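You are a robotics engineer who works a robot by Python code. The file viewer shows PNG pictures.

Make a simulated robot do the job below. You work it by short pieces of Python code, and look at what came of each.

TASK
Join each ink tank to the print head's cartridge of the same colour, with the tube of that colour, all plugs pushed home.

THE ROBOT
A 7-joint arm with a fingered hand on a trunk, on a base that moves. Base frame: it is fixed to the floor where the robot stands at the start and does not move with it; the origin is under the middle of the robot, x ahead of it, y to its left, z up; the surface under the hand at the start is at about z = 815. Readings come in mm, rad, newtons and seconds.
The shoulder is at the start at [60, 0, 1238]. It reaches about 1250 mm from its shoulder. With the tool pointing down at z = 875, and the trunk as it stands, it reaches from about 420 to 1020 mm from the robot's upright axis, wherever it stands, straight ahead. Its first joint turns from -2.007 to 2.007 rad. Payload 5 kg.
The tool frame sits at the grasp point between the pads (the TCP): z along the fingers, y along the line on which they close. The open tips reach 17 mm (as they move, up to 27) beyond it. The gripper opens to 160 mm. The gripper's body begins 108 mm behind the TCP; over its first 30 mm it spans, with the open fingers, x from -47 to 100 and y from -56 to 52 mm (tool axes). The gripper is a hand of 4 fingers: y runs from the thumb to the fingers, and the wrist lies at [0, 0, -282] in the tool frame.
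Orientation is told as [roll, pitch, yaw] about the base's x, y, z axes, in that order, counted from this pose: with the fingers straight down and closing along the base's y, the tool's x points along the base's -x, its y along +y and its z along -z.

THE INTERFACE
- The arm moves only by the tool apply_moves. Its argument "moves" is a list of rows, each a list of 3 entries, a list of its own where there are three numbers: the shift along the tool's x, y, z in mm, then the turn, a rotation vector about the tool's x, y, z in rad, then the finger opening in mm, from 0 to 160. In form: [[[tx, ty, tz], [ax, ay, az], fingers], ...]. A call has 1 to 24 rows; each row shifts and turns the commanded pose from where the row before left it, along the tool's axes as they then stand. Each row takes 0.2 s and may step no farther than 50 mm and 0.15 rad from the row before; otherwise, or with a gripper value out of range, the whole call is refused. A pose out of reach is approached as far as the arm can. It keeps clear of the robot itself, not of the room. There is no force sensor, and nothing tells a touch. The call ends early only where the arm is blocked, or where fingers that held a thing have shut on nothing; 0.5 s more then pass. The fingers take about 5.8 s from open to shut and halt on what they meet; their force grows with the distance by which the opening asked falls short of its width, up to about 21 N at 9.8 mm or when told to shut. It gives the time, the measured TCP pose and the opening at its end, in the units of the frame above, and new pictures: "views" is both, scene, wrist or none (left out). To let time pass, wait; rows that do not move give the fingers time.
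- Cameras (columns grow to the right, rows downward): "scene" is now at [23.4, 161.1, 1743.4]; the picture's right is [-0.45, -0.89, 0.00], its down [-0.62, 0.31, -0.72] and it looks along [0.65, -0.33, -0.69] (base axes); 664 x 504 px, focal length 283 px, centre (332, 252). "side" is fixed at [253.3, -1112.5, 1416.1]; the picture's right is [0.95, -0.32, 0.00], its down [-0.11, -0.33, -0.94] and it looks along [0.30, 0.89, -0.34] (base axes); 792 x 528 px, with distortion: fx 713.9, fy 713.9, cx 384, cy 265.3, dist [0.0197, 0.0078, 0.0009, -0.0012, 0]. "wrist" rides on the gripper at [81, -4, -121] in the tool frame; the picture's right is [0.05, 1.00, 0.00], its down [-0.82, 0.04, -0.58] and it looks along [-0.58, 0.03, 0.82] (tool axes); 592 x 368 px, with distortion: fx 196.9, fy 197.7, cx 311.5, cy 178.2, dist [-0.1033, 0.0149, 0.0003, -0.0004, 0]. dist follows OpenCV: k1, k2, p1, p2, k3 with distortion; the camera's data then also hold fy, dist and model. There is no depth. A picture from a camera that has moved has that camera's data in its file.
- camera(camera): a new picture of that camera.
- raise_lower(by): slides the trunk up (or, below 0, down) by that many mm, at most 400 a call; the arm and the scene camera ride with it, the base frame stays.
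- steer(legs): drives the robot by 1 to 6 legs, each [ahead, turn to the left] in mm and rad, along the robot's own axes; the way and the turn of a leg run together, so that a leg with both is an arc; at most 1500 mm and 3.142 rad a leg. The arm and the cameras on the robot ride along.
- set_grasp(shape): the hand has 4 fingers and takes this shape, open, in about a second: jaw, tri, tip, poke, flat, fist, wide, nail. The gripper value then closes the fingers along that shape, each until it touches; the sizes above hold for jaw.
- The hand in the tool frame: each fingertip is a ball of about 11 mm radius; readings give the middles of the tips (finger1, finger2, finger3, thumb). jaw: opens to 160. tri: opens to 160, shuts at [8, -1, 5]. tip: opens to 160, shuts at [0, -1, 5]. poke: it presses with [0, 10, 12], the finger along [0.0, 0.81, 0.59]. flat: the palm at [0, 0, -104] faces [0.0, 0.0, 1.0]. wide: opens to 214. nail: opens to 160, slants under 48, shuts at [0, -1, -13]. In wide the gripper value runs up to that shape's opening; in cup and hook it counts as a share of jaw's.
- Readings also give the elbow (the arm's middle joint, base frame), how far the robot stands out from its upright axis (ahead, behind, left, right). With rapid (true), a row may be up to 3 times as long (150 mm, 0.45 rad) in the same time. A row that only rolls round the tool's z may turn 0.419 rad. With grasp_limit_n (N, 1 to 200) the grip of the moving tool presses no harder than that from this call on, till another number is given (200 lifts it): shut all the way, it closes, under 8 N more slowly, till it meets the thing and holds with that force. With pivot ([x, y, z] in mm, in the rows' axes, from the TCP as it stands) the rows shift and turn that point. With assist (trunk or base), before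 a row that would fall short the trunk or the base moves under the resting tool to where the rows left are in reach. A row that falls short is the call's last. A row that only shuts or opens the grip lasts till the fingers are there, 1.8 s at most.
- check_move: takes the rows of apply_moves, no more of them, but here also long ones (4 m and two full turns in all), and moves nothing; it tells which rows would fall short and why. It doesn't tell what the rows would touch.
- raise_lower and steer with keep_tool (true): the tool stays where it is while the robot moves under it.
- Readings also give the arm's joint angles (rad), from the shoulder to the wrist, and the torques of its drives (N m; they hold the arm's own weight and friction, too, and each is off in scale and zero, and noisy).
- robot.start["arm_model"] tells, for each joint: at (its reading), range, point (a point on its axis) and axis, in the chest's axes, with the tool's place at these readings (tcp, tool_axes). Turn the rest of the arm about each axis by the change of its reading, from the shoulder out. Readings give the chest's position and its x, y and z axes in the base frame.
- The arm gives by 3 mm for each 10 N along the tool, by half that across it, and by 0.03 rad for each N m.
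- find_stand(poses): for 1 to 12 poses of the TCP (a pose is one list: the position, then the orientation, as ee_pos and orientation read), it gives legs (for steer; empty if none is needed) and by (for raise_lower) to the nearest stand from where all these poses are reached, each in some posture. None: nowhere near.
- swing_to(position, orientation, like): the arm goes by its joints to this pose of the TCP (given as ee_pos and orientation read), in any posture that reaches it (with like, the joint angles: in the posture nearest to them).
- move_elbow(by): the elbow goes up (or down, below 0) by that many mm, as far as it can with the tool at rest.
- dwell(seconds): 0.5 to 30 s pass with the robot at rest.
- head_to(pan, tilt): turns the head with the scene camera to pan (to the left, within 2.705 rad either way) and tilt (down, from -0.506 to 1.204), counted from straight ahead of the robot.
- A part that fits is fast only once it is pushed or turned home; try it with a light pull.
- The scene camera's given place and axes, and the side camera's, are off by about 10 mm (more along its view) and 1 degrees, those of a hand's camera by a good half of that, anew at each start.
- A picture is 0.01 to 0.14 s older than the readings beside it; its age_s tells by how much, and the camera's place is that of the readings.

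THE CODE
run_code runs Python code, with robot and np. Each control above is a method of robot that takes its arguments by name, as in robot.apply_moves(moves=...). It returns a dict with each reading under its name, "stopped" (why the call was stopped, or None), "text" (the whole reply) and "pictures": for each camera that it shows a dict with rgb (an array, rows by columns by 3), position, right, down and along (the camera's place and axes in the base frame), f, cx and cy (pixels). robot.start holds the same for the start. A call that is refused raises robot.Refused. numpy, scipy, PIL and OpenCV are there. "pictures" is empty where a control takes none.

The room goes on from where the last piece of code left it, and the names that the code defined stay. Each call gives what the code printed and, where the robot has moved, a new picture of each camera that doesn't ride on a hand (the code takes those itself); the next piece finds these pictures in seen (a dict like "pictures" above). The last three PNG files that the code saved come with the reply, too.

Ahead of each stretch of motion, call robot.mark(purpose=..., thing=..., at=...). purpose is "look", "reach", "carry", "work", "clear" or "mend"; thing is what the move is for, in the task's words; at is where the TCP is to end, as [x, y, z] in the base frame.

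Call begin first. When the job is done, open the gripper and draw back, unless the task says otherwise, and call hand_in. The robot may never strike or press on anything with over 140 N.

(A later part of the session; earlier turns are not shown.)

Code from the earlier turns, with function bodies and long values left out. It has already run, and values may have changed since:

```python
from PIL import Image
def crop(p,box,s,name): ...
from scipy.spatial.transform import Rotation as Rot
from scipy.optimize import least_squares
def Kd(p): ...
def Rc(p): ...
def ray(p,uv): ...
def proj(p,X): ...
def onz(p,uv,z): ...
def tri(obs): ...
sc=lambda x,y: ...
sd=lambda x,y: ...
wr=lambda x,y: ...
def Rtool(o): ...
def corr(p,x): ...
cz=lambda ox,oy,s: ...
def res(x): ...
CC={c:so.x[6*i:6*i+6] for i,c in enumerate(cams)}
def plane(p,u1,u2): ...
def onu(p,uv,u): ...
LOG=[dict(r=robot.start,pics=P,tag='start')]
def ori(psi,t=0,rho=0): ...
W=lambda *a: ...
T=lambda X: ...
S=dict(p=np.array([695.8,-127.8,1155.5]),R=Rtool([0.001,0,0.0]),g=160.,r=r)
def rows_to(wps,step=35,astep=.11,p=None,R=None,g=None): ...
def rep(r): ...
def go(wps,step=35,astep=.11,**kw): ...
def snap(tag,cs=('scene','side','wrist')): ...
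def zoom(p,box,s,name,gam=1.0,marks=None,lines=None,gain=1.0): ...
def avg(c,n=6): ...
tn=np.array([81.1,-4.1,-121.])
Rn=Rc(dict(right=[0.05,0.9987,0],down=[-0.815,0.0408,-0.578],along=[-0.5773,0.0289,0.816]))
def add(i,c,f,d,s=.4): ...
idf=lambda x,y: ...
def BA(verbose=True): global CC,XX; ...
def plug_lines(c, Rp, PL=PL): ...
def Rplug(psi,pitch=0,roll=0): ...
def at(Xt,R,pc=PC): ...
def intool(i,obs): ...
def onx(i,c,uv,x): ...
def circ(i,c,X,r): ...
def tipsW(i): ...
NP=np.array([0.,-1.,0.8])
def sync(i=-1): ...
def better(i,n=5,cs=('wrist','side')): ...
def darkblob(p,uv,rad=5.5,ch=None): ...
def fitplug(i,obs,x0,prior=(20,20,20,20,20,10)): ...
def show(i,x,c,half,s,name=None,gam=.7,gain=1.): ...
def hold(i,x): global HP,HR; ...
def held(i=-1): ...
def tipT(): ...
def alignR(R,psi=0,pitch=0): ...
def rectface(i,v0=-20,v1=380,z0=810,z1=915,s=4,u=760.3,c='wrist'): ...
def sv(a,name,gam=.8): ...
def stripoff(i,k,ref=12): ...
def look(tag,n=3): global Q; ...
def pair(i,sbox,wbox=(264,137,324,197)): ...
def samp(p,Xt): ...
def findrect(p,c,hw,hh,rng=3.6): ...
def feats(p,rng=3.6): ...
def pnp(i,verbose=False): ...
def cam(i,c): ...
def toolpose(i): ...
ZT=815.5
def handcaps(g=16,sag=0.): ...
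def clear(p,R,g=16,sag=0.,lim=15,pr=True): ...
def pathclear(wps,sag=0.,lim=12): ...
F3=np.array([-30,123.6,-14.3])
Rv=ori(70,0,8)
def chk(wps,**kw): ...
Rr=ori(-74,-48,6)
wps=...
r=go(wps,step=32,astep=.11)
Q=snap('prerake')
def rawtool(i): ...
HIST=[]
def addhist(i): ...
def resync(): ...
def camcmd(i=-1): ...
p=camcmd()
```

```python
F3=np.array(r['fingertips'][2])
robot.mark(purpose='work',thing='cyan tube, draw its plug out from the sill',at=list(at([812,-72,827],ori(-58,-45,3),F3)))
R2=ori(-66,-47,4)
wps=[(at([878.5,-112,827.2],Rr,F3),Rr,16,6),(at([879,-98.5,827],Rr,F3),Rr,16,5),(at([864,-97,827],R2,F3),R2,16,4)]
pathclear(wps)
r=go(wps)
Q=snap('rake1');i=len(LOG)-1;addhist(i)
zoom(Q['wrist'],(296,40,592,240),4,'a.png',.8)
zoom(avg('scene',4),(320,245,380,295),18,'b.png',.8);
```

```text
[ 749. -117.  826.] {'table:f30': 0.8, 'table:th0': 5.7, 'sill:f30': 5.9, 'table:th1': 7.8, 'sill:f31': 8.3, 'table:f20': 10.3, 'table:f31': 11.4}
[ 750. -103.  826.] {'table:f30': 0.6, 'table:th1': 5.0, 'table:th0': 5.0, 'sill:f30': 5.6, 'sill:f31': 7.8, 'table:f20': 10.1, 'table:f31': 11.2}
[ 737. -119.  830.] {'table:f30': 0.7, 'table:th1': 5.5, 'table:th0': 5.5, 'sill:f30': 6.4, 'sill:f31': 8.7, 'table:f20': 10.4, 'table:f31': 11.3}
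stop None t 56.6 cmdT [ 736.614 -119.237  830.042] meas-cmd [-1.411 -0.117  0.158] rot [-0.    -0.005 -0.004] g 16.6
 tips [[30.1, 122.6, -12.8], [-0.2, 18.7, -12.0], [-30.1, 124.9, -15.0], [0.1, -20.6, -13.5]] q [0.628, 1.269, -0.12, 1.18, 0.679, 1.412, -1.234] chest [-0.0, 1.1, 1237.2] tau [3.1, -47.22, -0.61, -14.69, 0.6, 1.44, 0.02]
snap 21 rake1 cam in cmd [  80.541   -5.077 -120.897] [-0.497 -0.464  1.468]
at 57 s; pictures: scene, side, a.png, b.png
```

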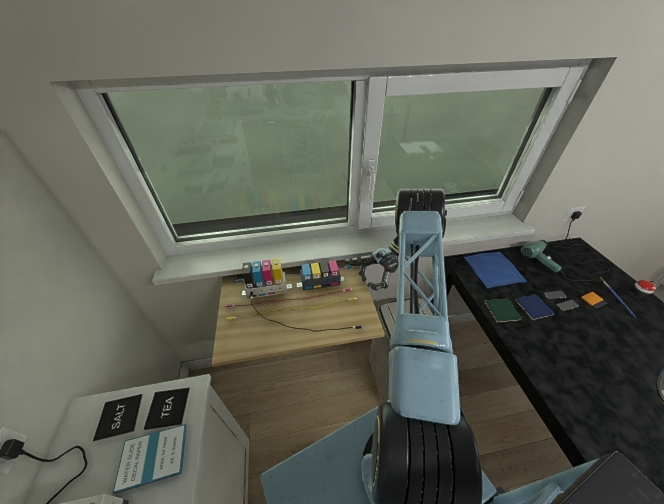

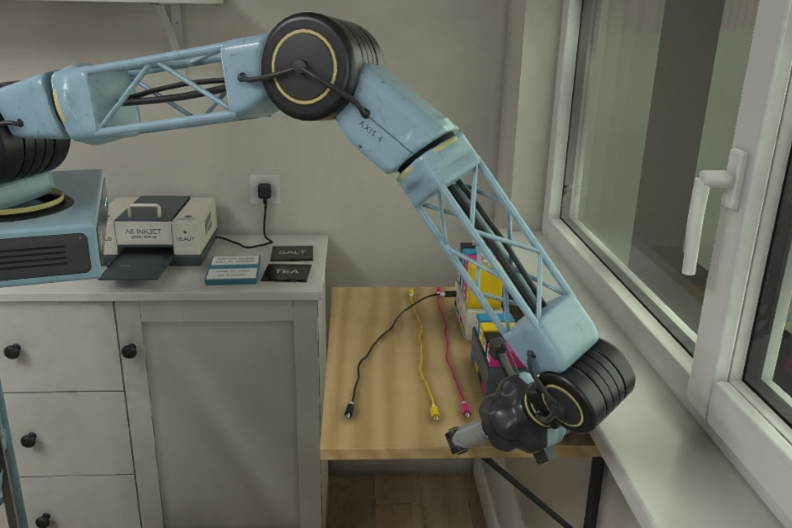

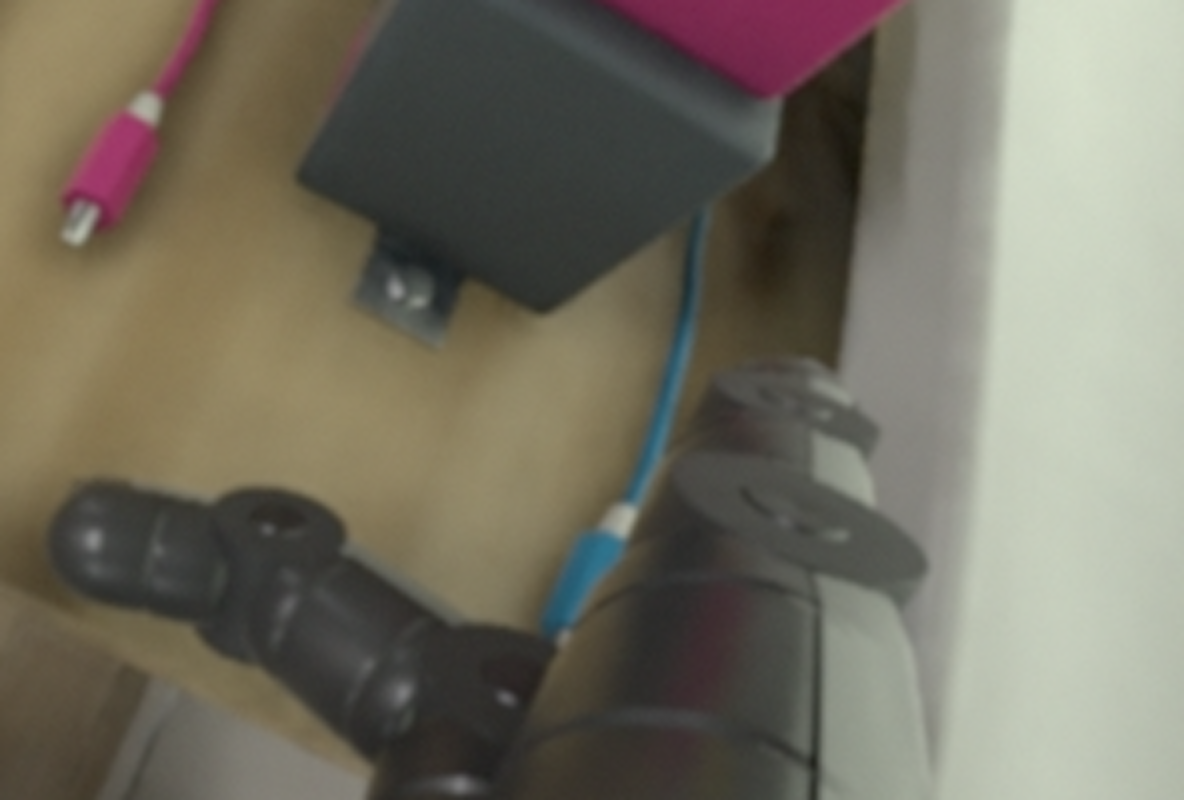

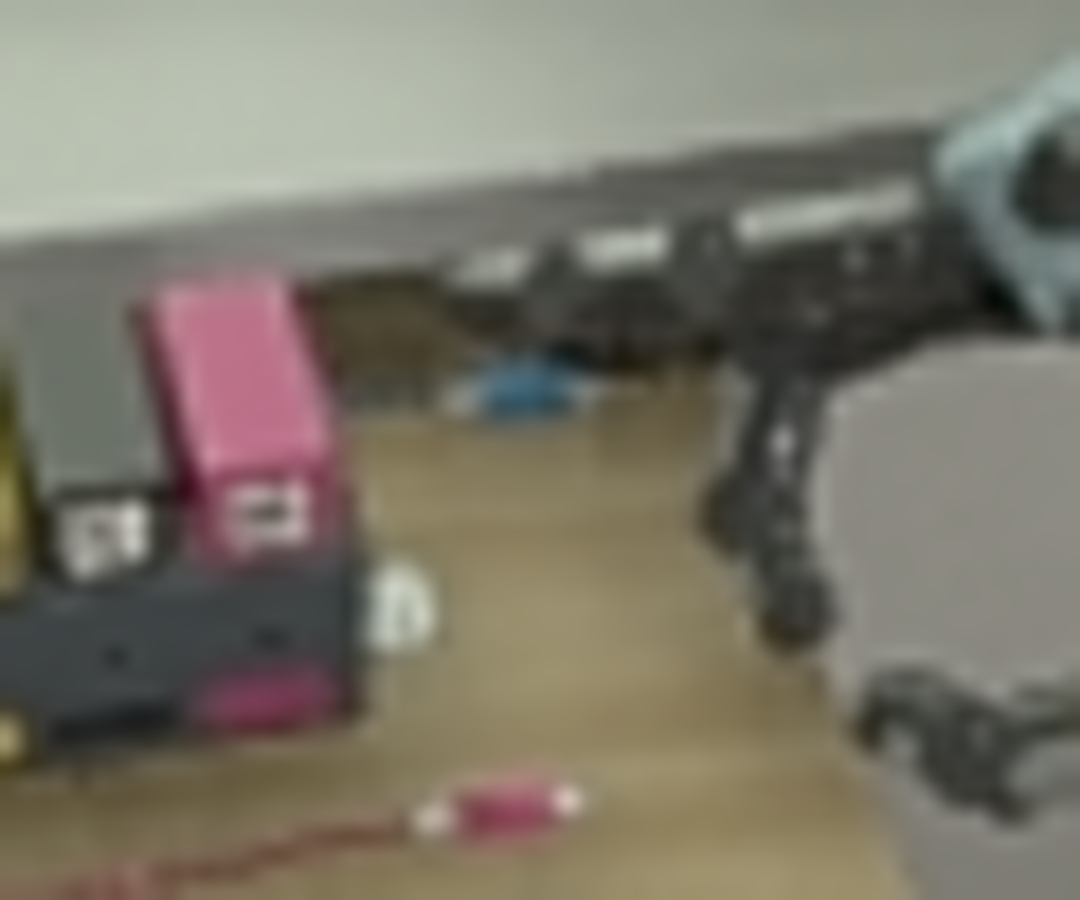

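```python
p=camcmd();a4=cz(296,40,4)
for n,uv,z in [('rear',(607,543),821),('col',(628,508),821),('front',(563,628),821),('tube',(675,380),818),('tube',(700,220),817.5)]: print(n,T(onz(p,a4(*uv),z)))
```

```text
rear [854.579 -64.746 821.   ]
col [857.274 -54.477 821.   ]
front [850.243 -87.306 821.   ]
tube [863.262 -14.502 818.   ]
tube [860.621  36.497 817.5  ]
at 57 s; pictures: none, as the robot has not moved
```

```python
R3=ori(-52,-45,3)
wps=[(at([871,-89,827],R2,F3),R2,16,6),(at([872,-68,826.8],R3,F3),R3,16,7),(at([838,-67,826.8],R3,F3),R3,16,6)]
pathclear(wps)
r=go(wps)
Q=snap('rake2');i=len(LOG)-1;addhist(i)
zoom(Q['wrist'],(296,40,592,240),4,'a.png',.8)
zoom(avg('scene',4),(320,245,380,295),18,'b.png',.8);
```

```text
[ 744. -111.  830.] {'table:f30': 0.7, 'table:th0': 10.3, 'sill:f30': 11.0}
[ 754. -120.  831.] {'table:f30': 0.5, 'sill:f31': 6.6, 'sill:f30': 6.6, 'table:th0': 10.4, 'sill:f32': 11.3}
[ 720. -119.  831.] {'table:f30': 0.5, 'head:f10': 9.0, 'sill:f31': 9.4, 'sill:f30': 9.4}
stop None t 59.4 cmdT [ 719.638 -119.005  830.926] meas-cmd [-0.879  0.001 -1.326] rot [ 0.003 -0.007 -0.001] g 16.6
 tips [[30.1, 122.6, -12.8], [-0.2, 18.7, -12.0], [-30.1, 124.9, -15.0], [0.1, -20.6, -13.5]] q [0.571, 1.281, -0.152, 1.134, 0.548, 1.475, -1.339] chest [0.5, -0.7, 1239.8] tau [3.81, -46.37, -0.83, -15.03, 0.17, 1.29, -0.04]
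snap 22 rake2 cam in cmd [  79.261   -6.222 -120.983] [-0.495 -0.463  1.463]
at 60 s; pictures: scene, side, a.png, b.png
```

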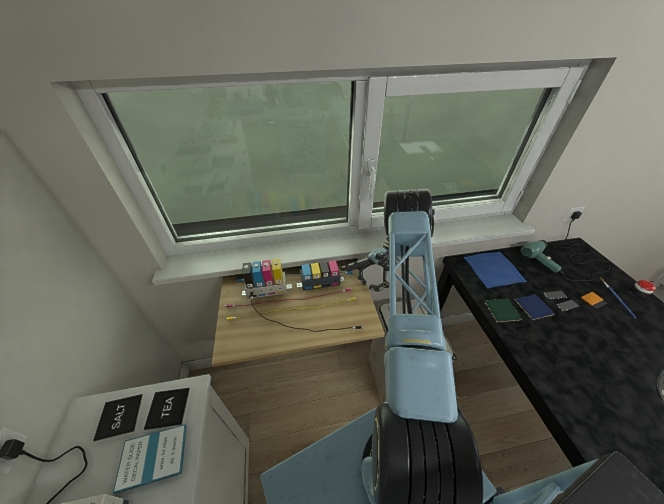

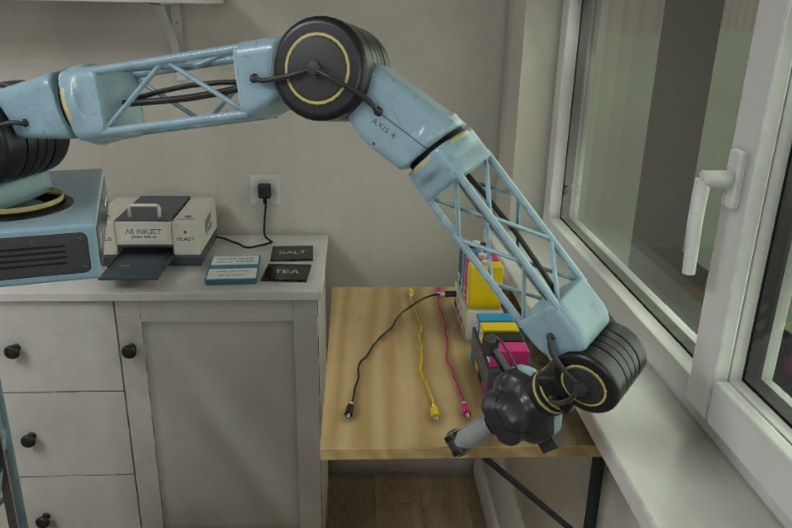

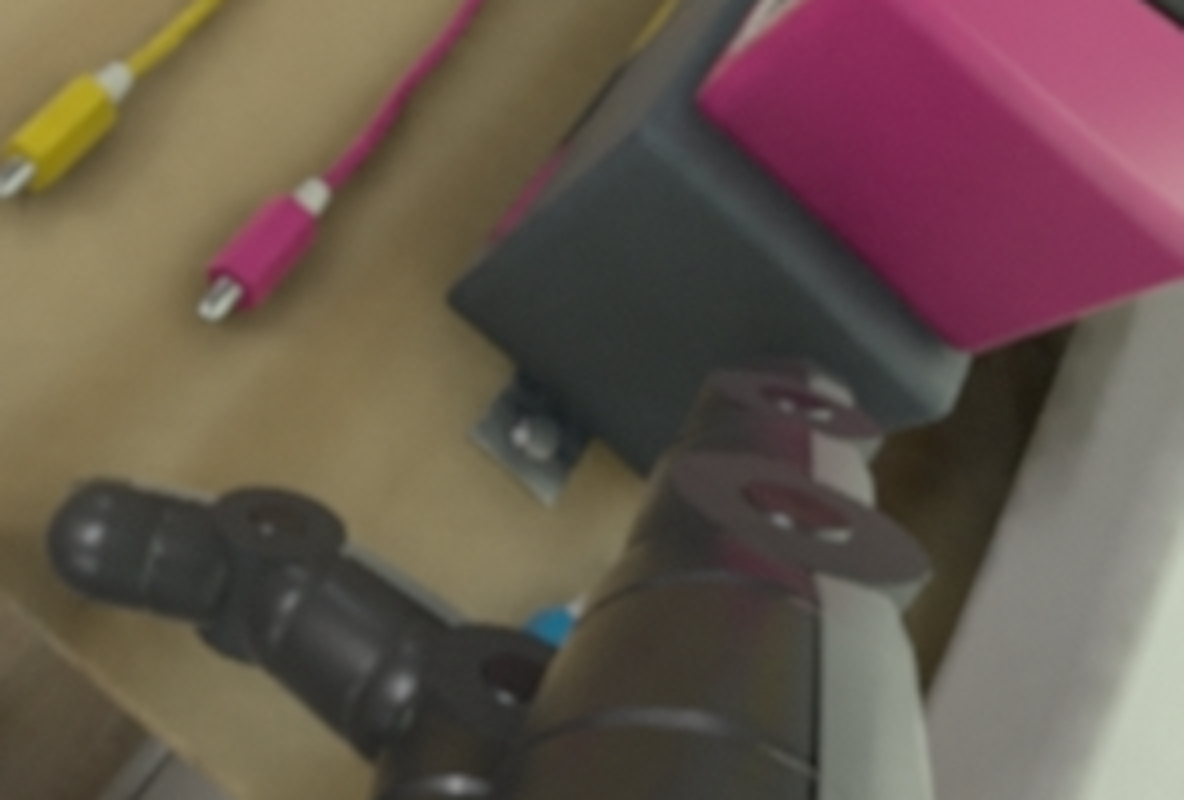

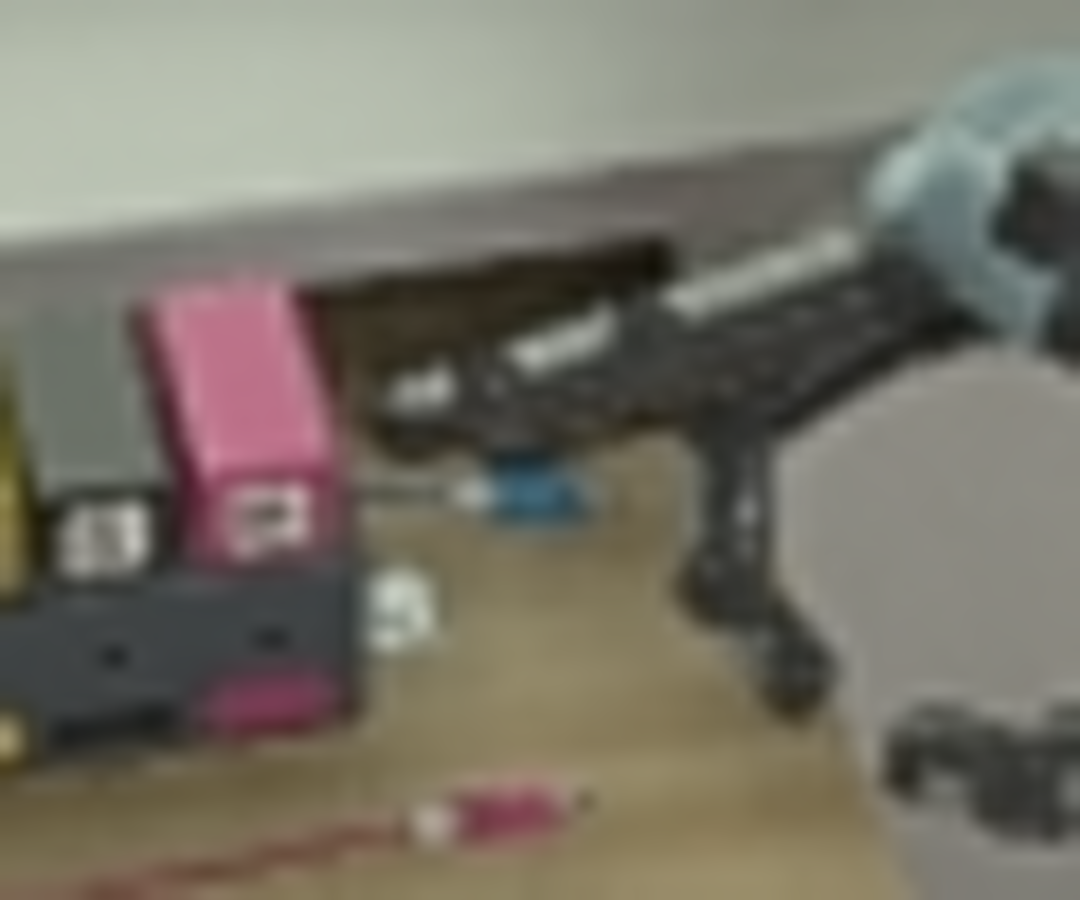

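```python
R4=ori(-50,-45,3)
wps=[(at([813,-69,826.8],R4,F3),R4,16,6),(at([817,-85,868],R4,F3),R4,16,15)]
pathclear(wps)
r=go(wps)
robot.mark(purpose='reach',thing='cyan tube, plug beside the print head',at=list(W(798,-68,818)))
Rv=ori(66,0,7)
wps=[(W(735,-125,935),ori(-20,-32,0),18),(W(775,-95,925),ori(35,-8,0),18),(at([792,-70,868],Rv,NP),Rv,18)]
pathclear(wps)
r=go(wps,step=25,astep=.13)
Q=snap('aboveCR');i=len(LOG)-1;addhist(i);resync()
zoom(Q['wrist'],(0,0,592,368),2,'a.png',.8);
```

```text
[ 697. -125.  831.] {'table:f30': 0.5, 'head:f10': 9.3}
[ 701. -141.  872.] {'table:f30': 3.9}
stop None t 61.6 cmdT [ 700.525 -141.104  872.126] meas-cmd [-1.525  0.779  0.574] rot [ 0.004 -0.008 -0.005] g 16.6
 tips [[30.1, 122.6, -12.8], [-0.2, 18.7, -12.0], [-30.1, 124.9, -15.0], [0.1, -20.6, -13.5]] q [0.579, 1.203, -0.178, 1.203, 0.52, 1.504, -1.389] chest [0.5, 0.1, 1239.1] tau [3.13, -47.92, -2.16, -15.68, 0.27, 1.45, 0.19]
[ 735. -125.  935.] {}
[775. -95. 925.] {}
[791. -70. 869.] {}
stop None t 65.8 cmdT [791.182 -69.636 868.916] meas-cmd [0.962 0.351 0.384] rot [-0.    -0.     0.001] g 18.4
 tips [[30.1, 122.6, -12.8], [-0.3, 20.3, -12.1], [-30.1, 124.9, -15.0], [0.2, -21.6, -14.3]] q [0.501, 1.0, 0.14, 1.449, -0.117, 0.819, -2.777] chest [0.5, -0.1, 1239.3] tau [3.54, -46.62, 3.7, -15.22, -0.04, 0.15, 0.3]
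snap 23 aboveCR cam in cmd [  81.307   -5.741 -120.683] [-0.492 -0.464  1.466]
resync [-0.095 -0.257 -0.266] [ 0.001 -0.002 -0.   ] rms 0.88
at 66 s; pictures: scene, side, a.png
```

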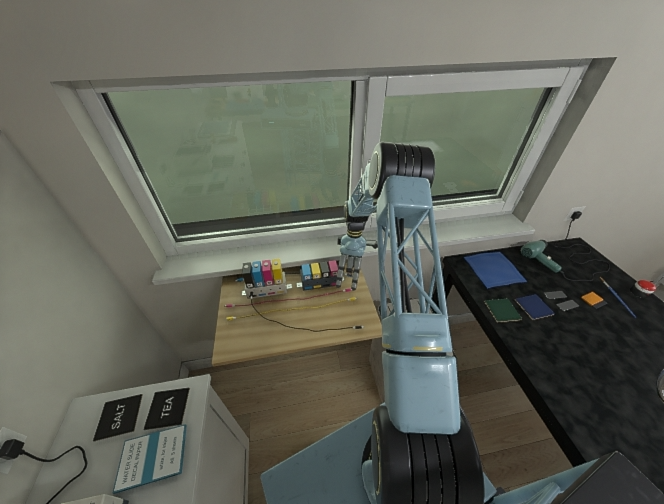

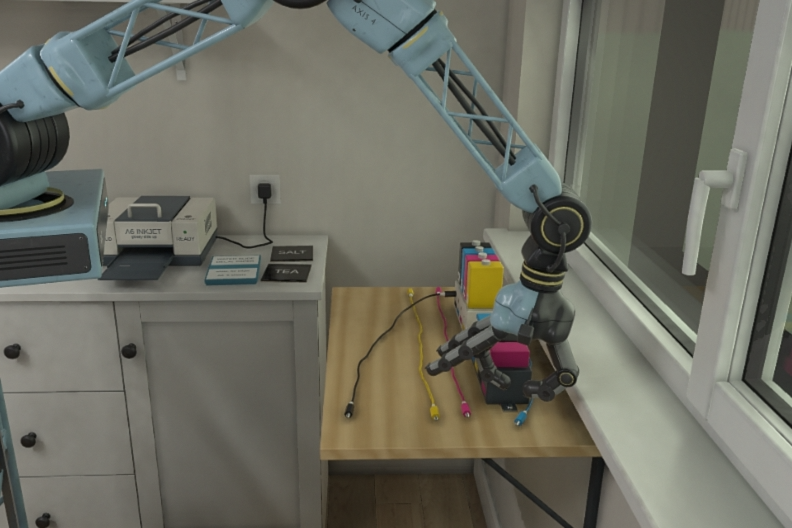

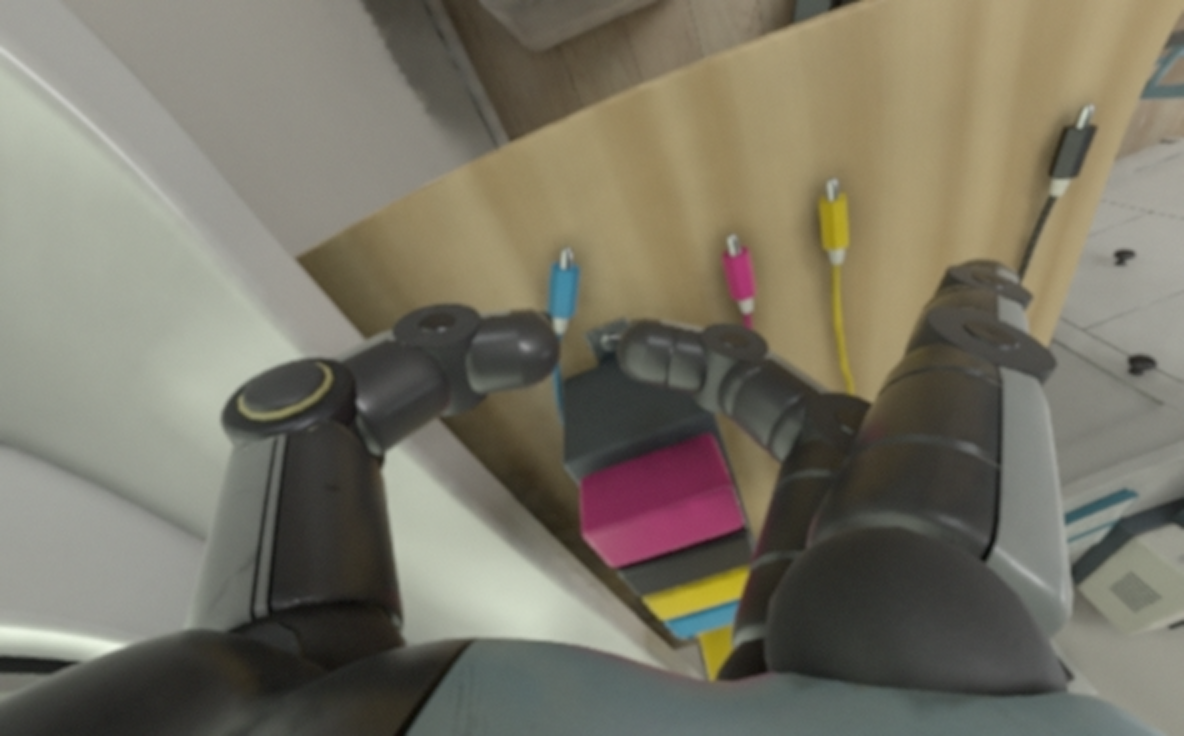

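```python
p=camcmd()
A=T(onz(p,wr(561,317),821));B=T(onz(p,wr(567,254),821));print(A,B,np.linalg.norm(A-B),np.degrees(np.arctan2(*(B-A)[1::-1])))
psi=np.degrees(np.arctan2(*(B-A)[1::-1]));c=A+(B-A)/np.linalg.norm(B-A)*12
zoom(p,(262,115,302,175),16,'a.png',.8,lines=[proj(p,l) for l in plug_lines(W(c),Rplug(psi))])
print(c,'sill',T(onz(p,wr(298,257),842.5)),T(onz(p,wr(560,545),842.5)),T(onz(p,wr(100,145),871)),T(onz(p,wr(520,530),871)))
for ps_,rho in [(psi+180,7),(psi+180,4),(psi+185,5)]:
    Rv=ori(ps_,0,rho);clear(at([c[0]-1,c[1]-2,ZT+1.5],Rv,NP),Rv,16);clear(at([c[0]-1,c[1]-2,ZT+1.5],Rv,NP),Rv,4,1)
```

```text
[811.834 -55.049 821.   ] [795.581 -82.428 821.   ] 31.839965184822045 -120.69407220933422
[805.709 -65.368 821.   ] sill [ 883.719 -131.873  842.5  ] [888.356  96.507 842.5  ] [ 885.138 -179.778  871.   ] [875.809  25.128 871.   ]
{'cart:f32': -12.6, 'cart:f31': -2.4, 'table:th0': 1.5, 'table:th1': 1.8, 'head:f31': 2.0, 'head:f32': 2.9, 'sill:th2': 4.6, 'sill:th1': 4.6, 'table:f20': 6.1, 'yR:f10': 10.1, 'head:f22': 12.4, 'head:f21': 12.4}
{'cart:f32': -12.2, 'cart:f31': -7.7, 'head:f31': -7.6, 'head:f32': -5.5, 'table:th0': 2.2, 'table:th1': 2.5, 'table:f30': 4.1, 'table:f10': 4.1, 'table:f20': 5.3, 'mR:f10': 5.9, 'head:f30': 6.8, 'sill:th2': 7.7, 'sill:th1': 7.7, 'yR:f10': 9.1, 'head:f22': 14.2, 'head:f21': 14.2, 'table:f21': 14.3, 'mR:f11': 14.6}
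{'cart:f32': -13.5, 'cart:f31': 1.0, 'head:f31': 1.6, 'head:f32': 1.6, 'table:th0': 2.6, 'yR:f10': 3.6, 'table:th1': 4.2, 'table:f20': 5.1, 'sill:th2': 6.9, 'sill:th1': 6.9, 'head:f22': 10.9, 'head:f21': 10.9, 'table:f21': 12.8, 'table:f30': 15.0, 'table:f10': 15.0}
{'cart:f32': -13.0, 'head:f31': -6.8, 'head:f32': -6.8, 'cart:f31': -4.7, 'table:f30': -1.4, 'table:f10': -1.4, 'table:th0': 3.0, 'mR:f10': 4.2, 'table:th1': 4.6, 'table:f20': 4.7, 'head:f30': 8.3, 'yR:f10': 8.4, 'sill:th2': 10.0, 'sill:th1': 10.0, 'mR:f11': 10.4, 'table:f21': 12.4, 'head:f22': 12.5, 'head:f21': 12.5}
{'cart:f32': -7.9, 'table:th0': 2.2, 'sill:th2': 3.3, 'sill:th1': 3.3, 'table:th1': 3.4, 'table:f20': 5.4, 'cart:f31': 5.5, 'yR:f10': 5.5, 'head:f31': 6.1, 'head:f32': 6.1, 'table:f21': 13.6}
{'cart:f32': -7.6, 'head:f31': -2.3, 'head:f32': -2.3, 'cart:f31': -0.3, 'table:f30': 0.5, 'table:f10': 0.5, 'table:th0': 2.7, 'table:th1': 3.9, 'table:f20': 4.9, 'mR:f10': 6.3, 'sill:th2': 6.5, 'sill:th1': 6.5, 'yR:f10': 6.5, 'mR:f11': 12.3, 'table:f21': 13.0, 'head:f30': 13.9, 'mR:f30': 14.8}
at 66 s; pictures: a.png
```

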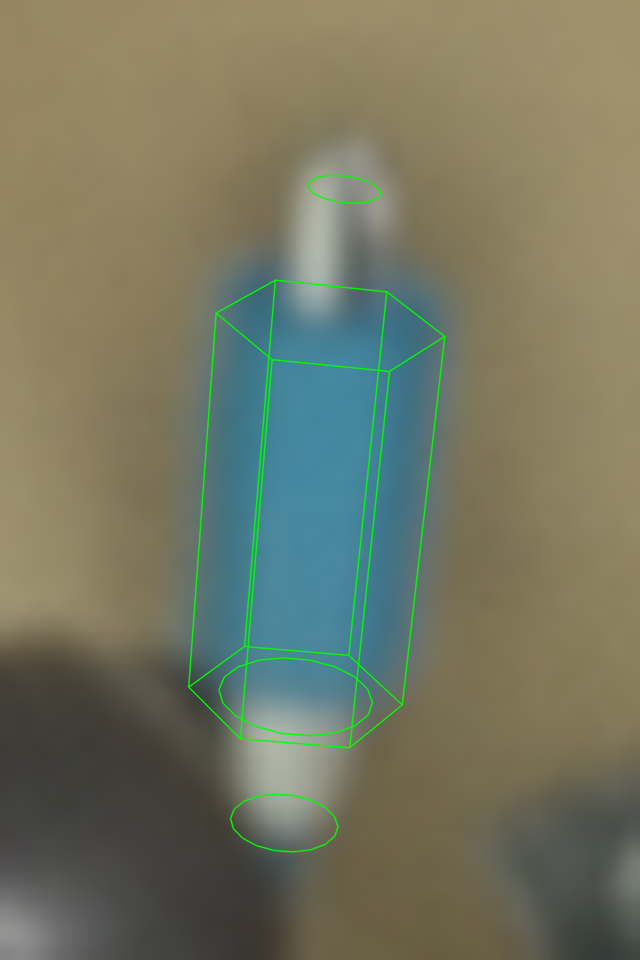

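```python
c=np.array([804,-68.2])
for ps_ in (60,66):
  for t in (12,18,25):
    for rho in (6,9):
        Rv=ori(ps_,t,rho);z=ZT+2+5*np.sin(np.radians(t))
        o=clear(at([*c,z],Rv,NP),Rv,16,0,7,False);o2=clear(at([*c,z],Rv,NP),Rv,4,.8,4,False)
        print(ps_,t,rho,dict(sorted(o.items(),key=lambda a:a[1])),'|',dict(sorted(o2.items(),key=lambda a:a[1])))
```

```text
60 12 6 {'yR:f10': 2.6, 'table:th0': 3.0, 'table:th1': 3.7, 'cart:f32': 5.3} | {'table:f10': 0.9, 'cart:f32': 3.6, 'table:th0': 3.7, 'head:f31': 3.8, 'yR:f10': 3.9}
60 12 9 {'table:th1': 1.3, 'table:th0': 1.3, 'cart:f32': 4.4, 'cart:f31': 5.6} | {'table:th1': 2.3, 'table:th0': 2.3, 'cart:f31': 2.7, 'cart:f32': 2.7, 'head:f31': 2.9}
60 18 6 {'yR:f10': -0.3, 'table:th0': 3.2, 'table:th1': 3.7} | {'table:f10': -1.7, 'table:th0': 3.8, 'yR:f10': 3.9}
60 18 9 {'table:th1': 1.3, 'table:th0': 1.3, 'yR:f10': 6.2} | {'table:th1': 2.3, 'table:th0': 2.3}
60 25 6 {'yR:f10': -3.8, 'table:th0': 3.1, 'table:th1': 3.5} | {'table:f10': -4.6, 'table:th0': 3.7}
60 25 9 {'table:th1': 1.1, 'table:th0': 1.1, 'yR:f10': 2.7} | {'table:f10': 1.1, 'table:th1': 2.0, 'table:th0': 2.0}
66 12 6 {'yR:f10': 2.6, 'table:th0': 3.0, 'table:th1': 3.7} | {'table:f10': 0.9, 'yR:f10': 1.5, 'table:th0': 3.7}
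66 12 9 {'table:th1': 1.3, 'table:th0': 1.3, 'sill:th2': 5.1, 'sill:th1': 5.1} | {'table:th1': 2.3, 'table:th0': 2.3, 'yR:f10': 3.2}
66 18 6 {'yR:f10': -0.3, 'table:th0': 3.2, 'table:th1': 3.7} | {'table:f10': -1.7, 'yR:f10': 1.4, 'table:th0': 3.8}
66 18 9 {'table:th1': 1.3, 'table:th0': 1.3, 'yR:f10': 6.2} | {'yR:f10': 2.2, 'table:th1': 2.3, 'table:th0': 2.3}
66 25 6 {'yR:f10': -3.8, 'table:th0': 3.1, 'table:th1': 3.5} | {'table:f10': -4.6, 'yR:f10': 1.5, 'table:th0': 3.7}
66 25 9 {'table:th1': 1.1, 'table:th0': 1.1, 'yR:f10': 2.7} | {'table:f10': 1.1, 'yR:f10': 1.7, 'table:th1': 2.0, 'table:th0': 2.0}
at 66 s; pictures: none, as the robot has not moved
```

```python
Rv=ori(60,17,8.5)
wps=[(at([*c,ZT+20],Rv,NP),Rv,18,14),(at([*c,ZT+3.3],Rv,NP),Rv,18,6)]
pathclear(wps)
r=go(wps)
i=look('downCR',1);a=zoom(Q['wrist'],(230,110,360,210),6,None,.7)
r=go([(S['p'],None,0),(S['p'],None,0)],grasp_limit_n=8)
i=look('shutCR',1);b=zoom(Q['wrist'],(230,110,360,210),6,None,.7)
Image.fromarray(np.hstack([a,b])).save('a.png')
```

```text
[803. -68. 836.] {}
[803. -68. 820.] {'table:th1': 1.4, 'table:th0': 1.4, 'yR:f10': 5.4, 'table:f20': 7.9, 'cart:f32': 11.1, 'cart:f31': 11.4}
stop None t 67.5 cmdT [803.124 -67.965 819.704] meas-cmd [-0.257  0.112 -0.604] rot [-0.003  0.    -0.004] g 18.4
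 tips [[30.1, 122.6, -12.8], [-0.3, 20.3, -12.1], [-30.1, 124.9, -15.0], [0.2, -21.6, -14.3]] q [0.84, 1.147, 0.51, 1.461, -0.223, 0.682, -2.724] chest [0.4, -0.0, 1238.8] tau [2.92, -45.57, 11.53, -13.56, 0.37, 0.09, 0.24]
snap 24 downCR cam in cmd [  83.475   -4.139 -119.946] [-0.488 -0.469  1.469]
stop None t 69.2 cmdT [803.124 -67.965 819.704] meas-cmd [-0.285  0.208 -0.304] rot [-0.003  0.    -0.004] g 4.8
 tips [[30.1, 108.5, -2.0], [0.3, 12.1, -11.3], [-29.8, 111.1, -3.8], [0.1, -16.8, -14.8]] q [0.84, 1.147, 0.51, 1.461, -0.223, 0.682, -2.724] chest [0.3, -0.0, 1238.9] tau [3.59, -44.67, 9.51, -14.02, 0.36, 0.25, 0.07]
snap 25 shutCR cam in cmd [  83.354   -4.038 -120.105] [-0.488 -0.469  1.469]
at 69 s; pictures: scene, side, a.png
```

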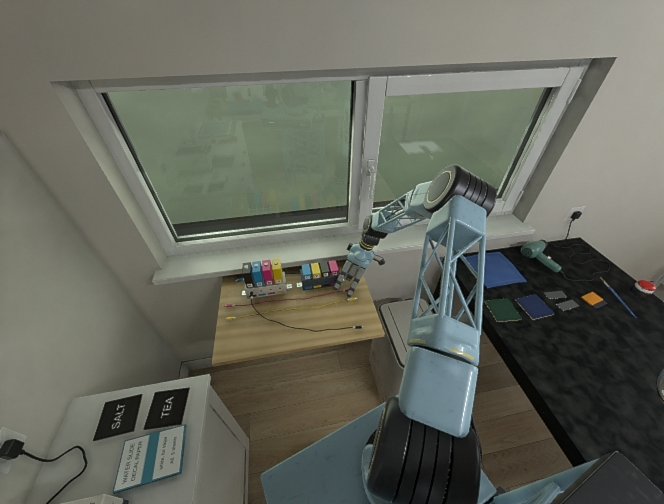

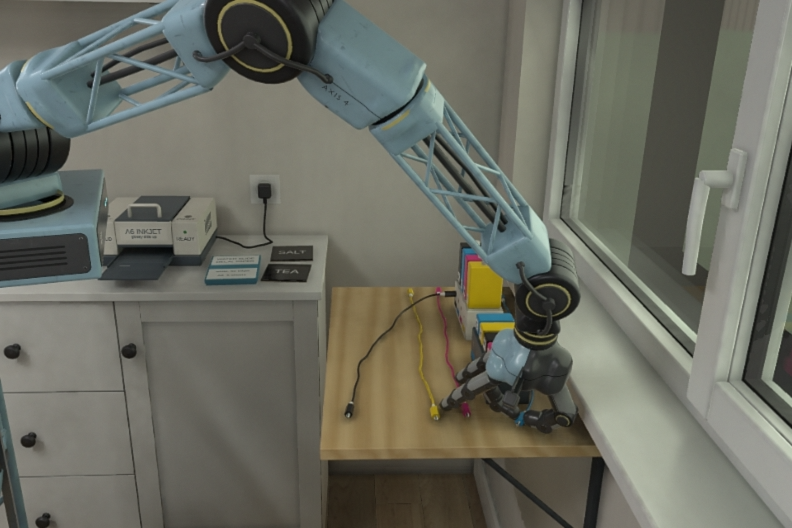

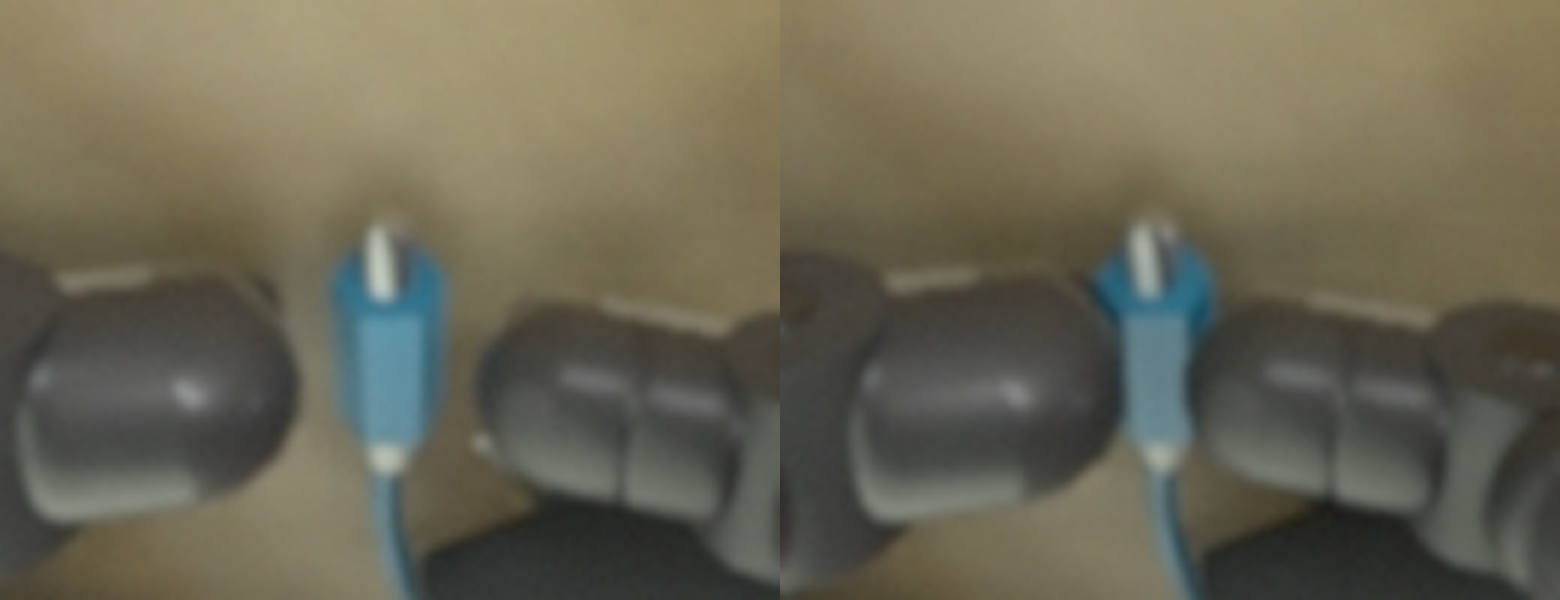

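```python
robot.mark(purpose='carry',thing='cyan tube, out from behind the tanks to the front',at=list(W(625,-98,820)))
r=go([(S['p']+W(0,-2,24),None,0,8),(S['p']+W(3,-20,60),None,0,14)])
i=look('liftCR',1);b2=zoom(Q['wrist'],(230,110,360,210),6,None,.7)
Image.fromarray(np.hstack([b,b2])).save('a.png')
```

```text
stop None t 71.0 cmdT [806.124 -87.965 879.704] meas-cmd [-1.449 -1.64  -0.004] rot [-0.003  0.    -0.004] g 4.7
 tips [[30.4, 105.3, 0.8], [0.3, 12.1, -11.3], [-29.9, 96.5, 4.0], [0.1, -16.8, -14.8]] q [0.881, 1.07, 0.539, 1.468, -0.213, 0.761, -2.731] chest [0.3, -0.1, 1238.9] tau [2.48, -43.34, 9.61, -14.53, 0.46, 0.25, 0.23]
snap 26 liftCR cam in cmd [  83.022   -4.183 -121.612] [-0.489 -0.47   1.471]
at 71 s; pictures: scene, side, a.png
```

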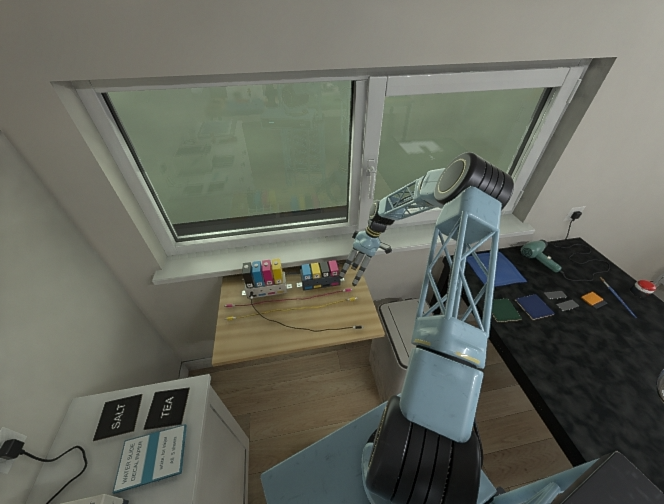

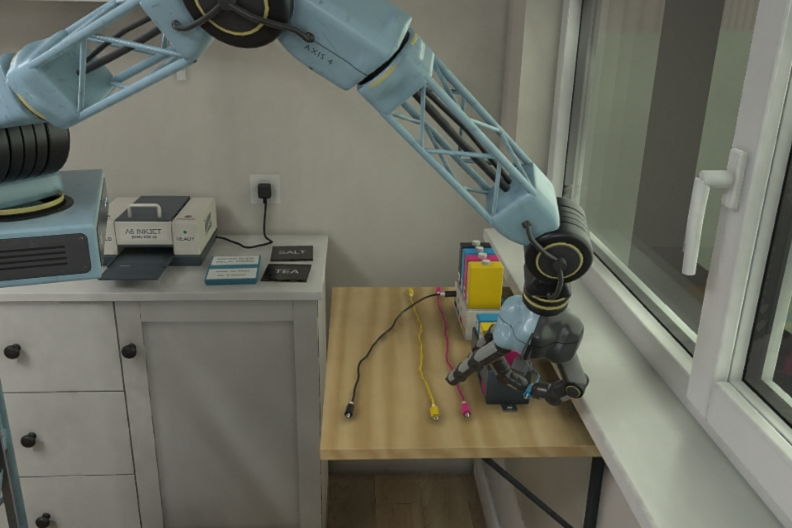

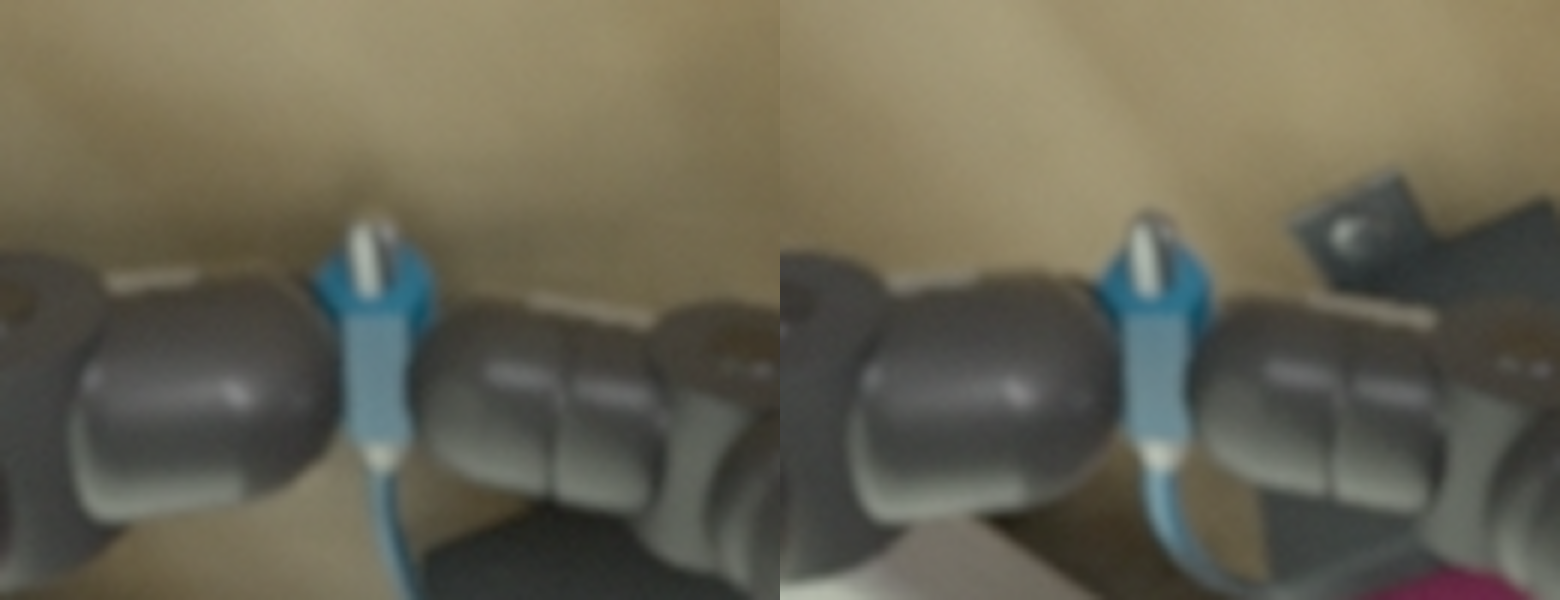

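```python
Ru=ori(65,0,0)
wps=[(W(828,-95,960),ori(63,10,3),0,22),(W(832,-85,1200),Ru,0,26)]
pathclear(wps,1,40);chk(wps+[(W(825,-80,1340),Ru,0)])
r=go(wps,grasp_limit_n=12)
Q=snap('upCR')
zoom(Q['wrist'],(0,0,592,368),2,'a.png',.8);
```

```text
[828. -95. 960.] {'cart:f30': 18.5, 'cart:f31': 24.3, 'head:f30': 29.4, 'sill:th1': 39.5, 'sill:th0': 39.5}
[ 832.  -85. 1200.] {}
every row is in reach
fingertips at the last pose, as now bent (base frame): [[669.0, -259.0, 1340.0], [760.0, -299.0, 1352.0], [716.0, -220.0, 1336.0], [782.0, -318.0, 1354.0]]
stop None t 74.5 cmdT [ 832.  -85. 1200.] meas-cmd [-1.317 -1.672  0.   ] rot [ 0.003 -0.    -0.007] g 3.9
 tips [[30.4, 105.3, 0.8], [-0.1, 11.3, -11.1], [-30.1, 93.6, 4.2], [0.1, -16.8, -14.8]] q [0.698, 0.686, 0.475, 1.302, -0.307, 1.227, -2.63] chest [0.4, -0.3, 1237.3] tau [3.6, -39.71, 5.99, -20.71, 0.12, 0.14, 0.03]
snap 27 upCR cam in cmd [  84.069   -2.587 -121.   ] [-0.494 -0.47   1.473]
at 75 s; pictures: scene, side, a.png
```

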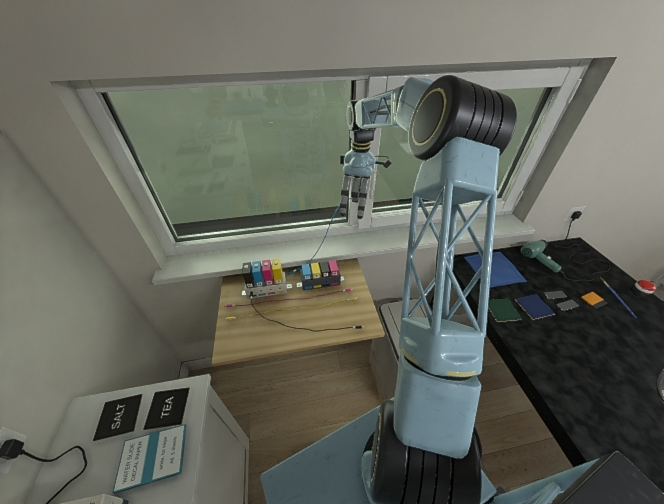

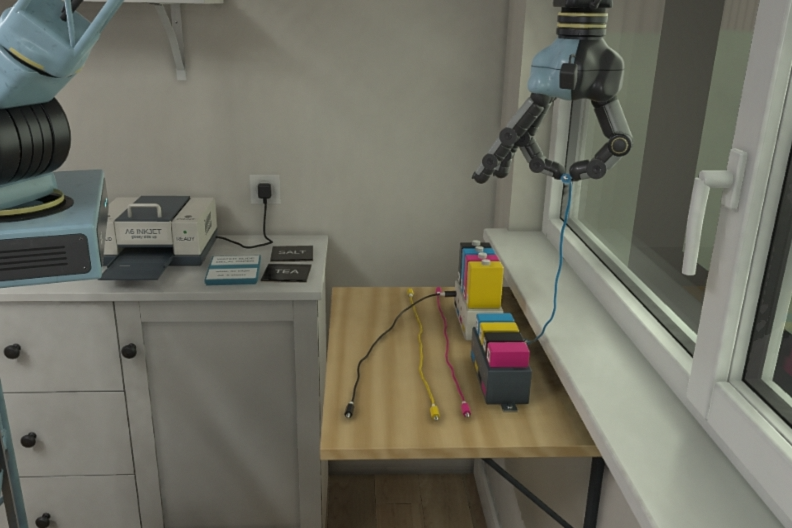

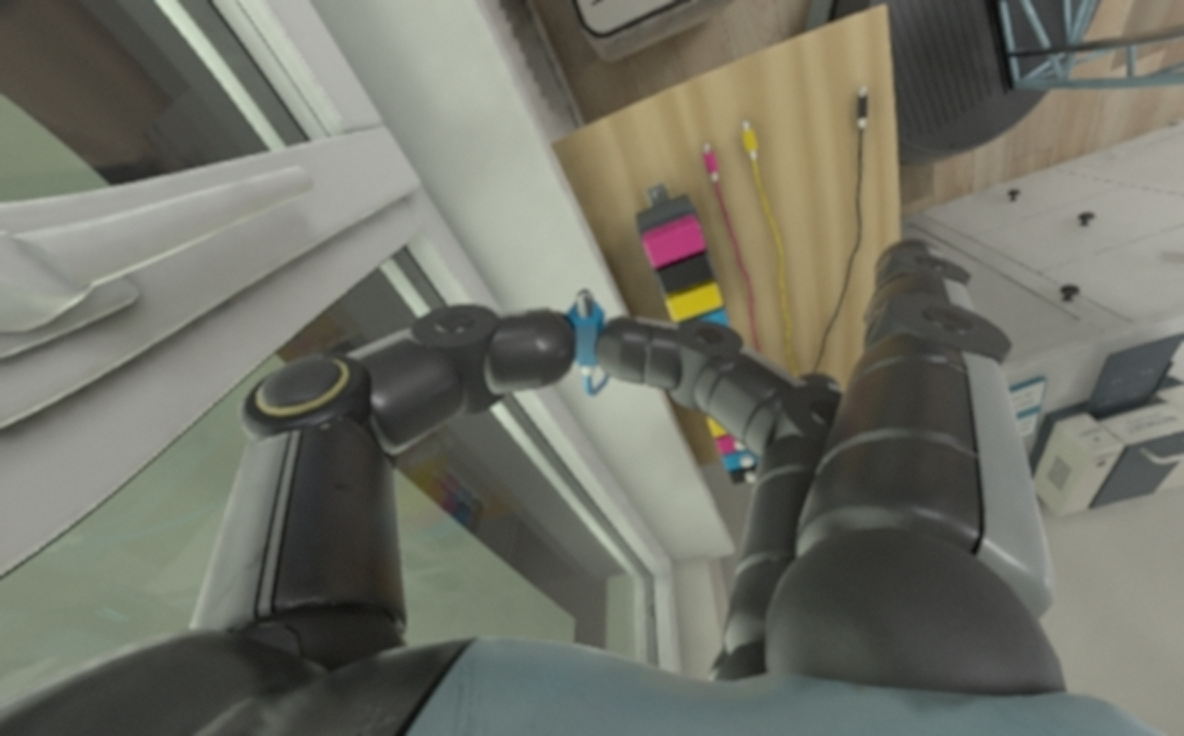

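```python
Ru2=ori(65,0,-12)
wps=[(W(832,0,1320),ori(65,0,-6),0,22),(W(828,40,1440),Ru2,0,22)]
chk(wps+[(W(680,120,1430),Ru2,0),(W(550,345,1380),ori(75,0,0),0)])
r=go(wps)
Q=snap('upCR2')
zoom(Q['side'],(450,200,620,420),4,'a.png',.8);
```

```text
every row is in reach
fingertips at the last pose, as now bent (base frame): [[517.0, 208.0, 1381.0], [613.0, 185.0, 1392.0], [559.0, 253.0, 1377.0], [638.0, 169.0, 1395.0]]
stop None t 77.9 cmdT [ 828.   40. 1440.] meas-cmd [-2.257 -1.111  0.2  ] rot [ 0.001  0.003 -0.006] g 3.5
 tips [[30.4, 105.3, 0.8], [-0.1, 11.3, -11.1], [-30.1, 93.6, 4.2], [0.1, -16.8, -14.8]] q [0.51, 0.489, 0.496, 1.101, -0.351, 1.438, -2.482] chest [0.3, 0.0, 1237.3] tau [3.82, -33.67, 4.17, -20.67, -0.47, -0.35, 0.21]
snap 28 upCR2 cam in cmd [  83.902   -5.039 -120.792] [-0.493 -0.467  1.473]
at 79 s; pictures: scene, side, a.png
```

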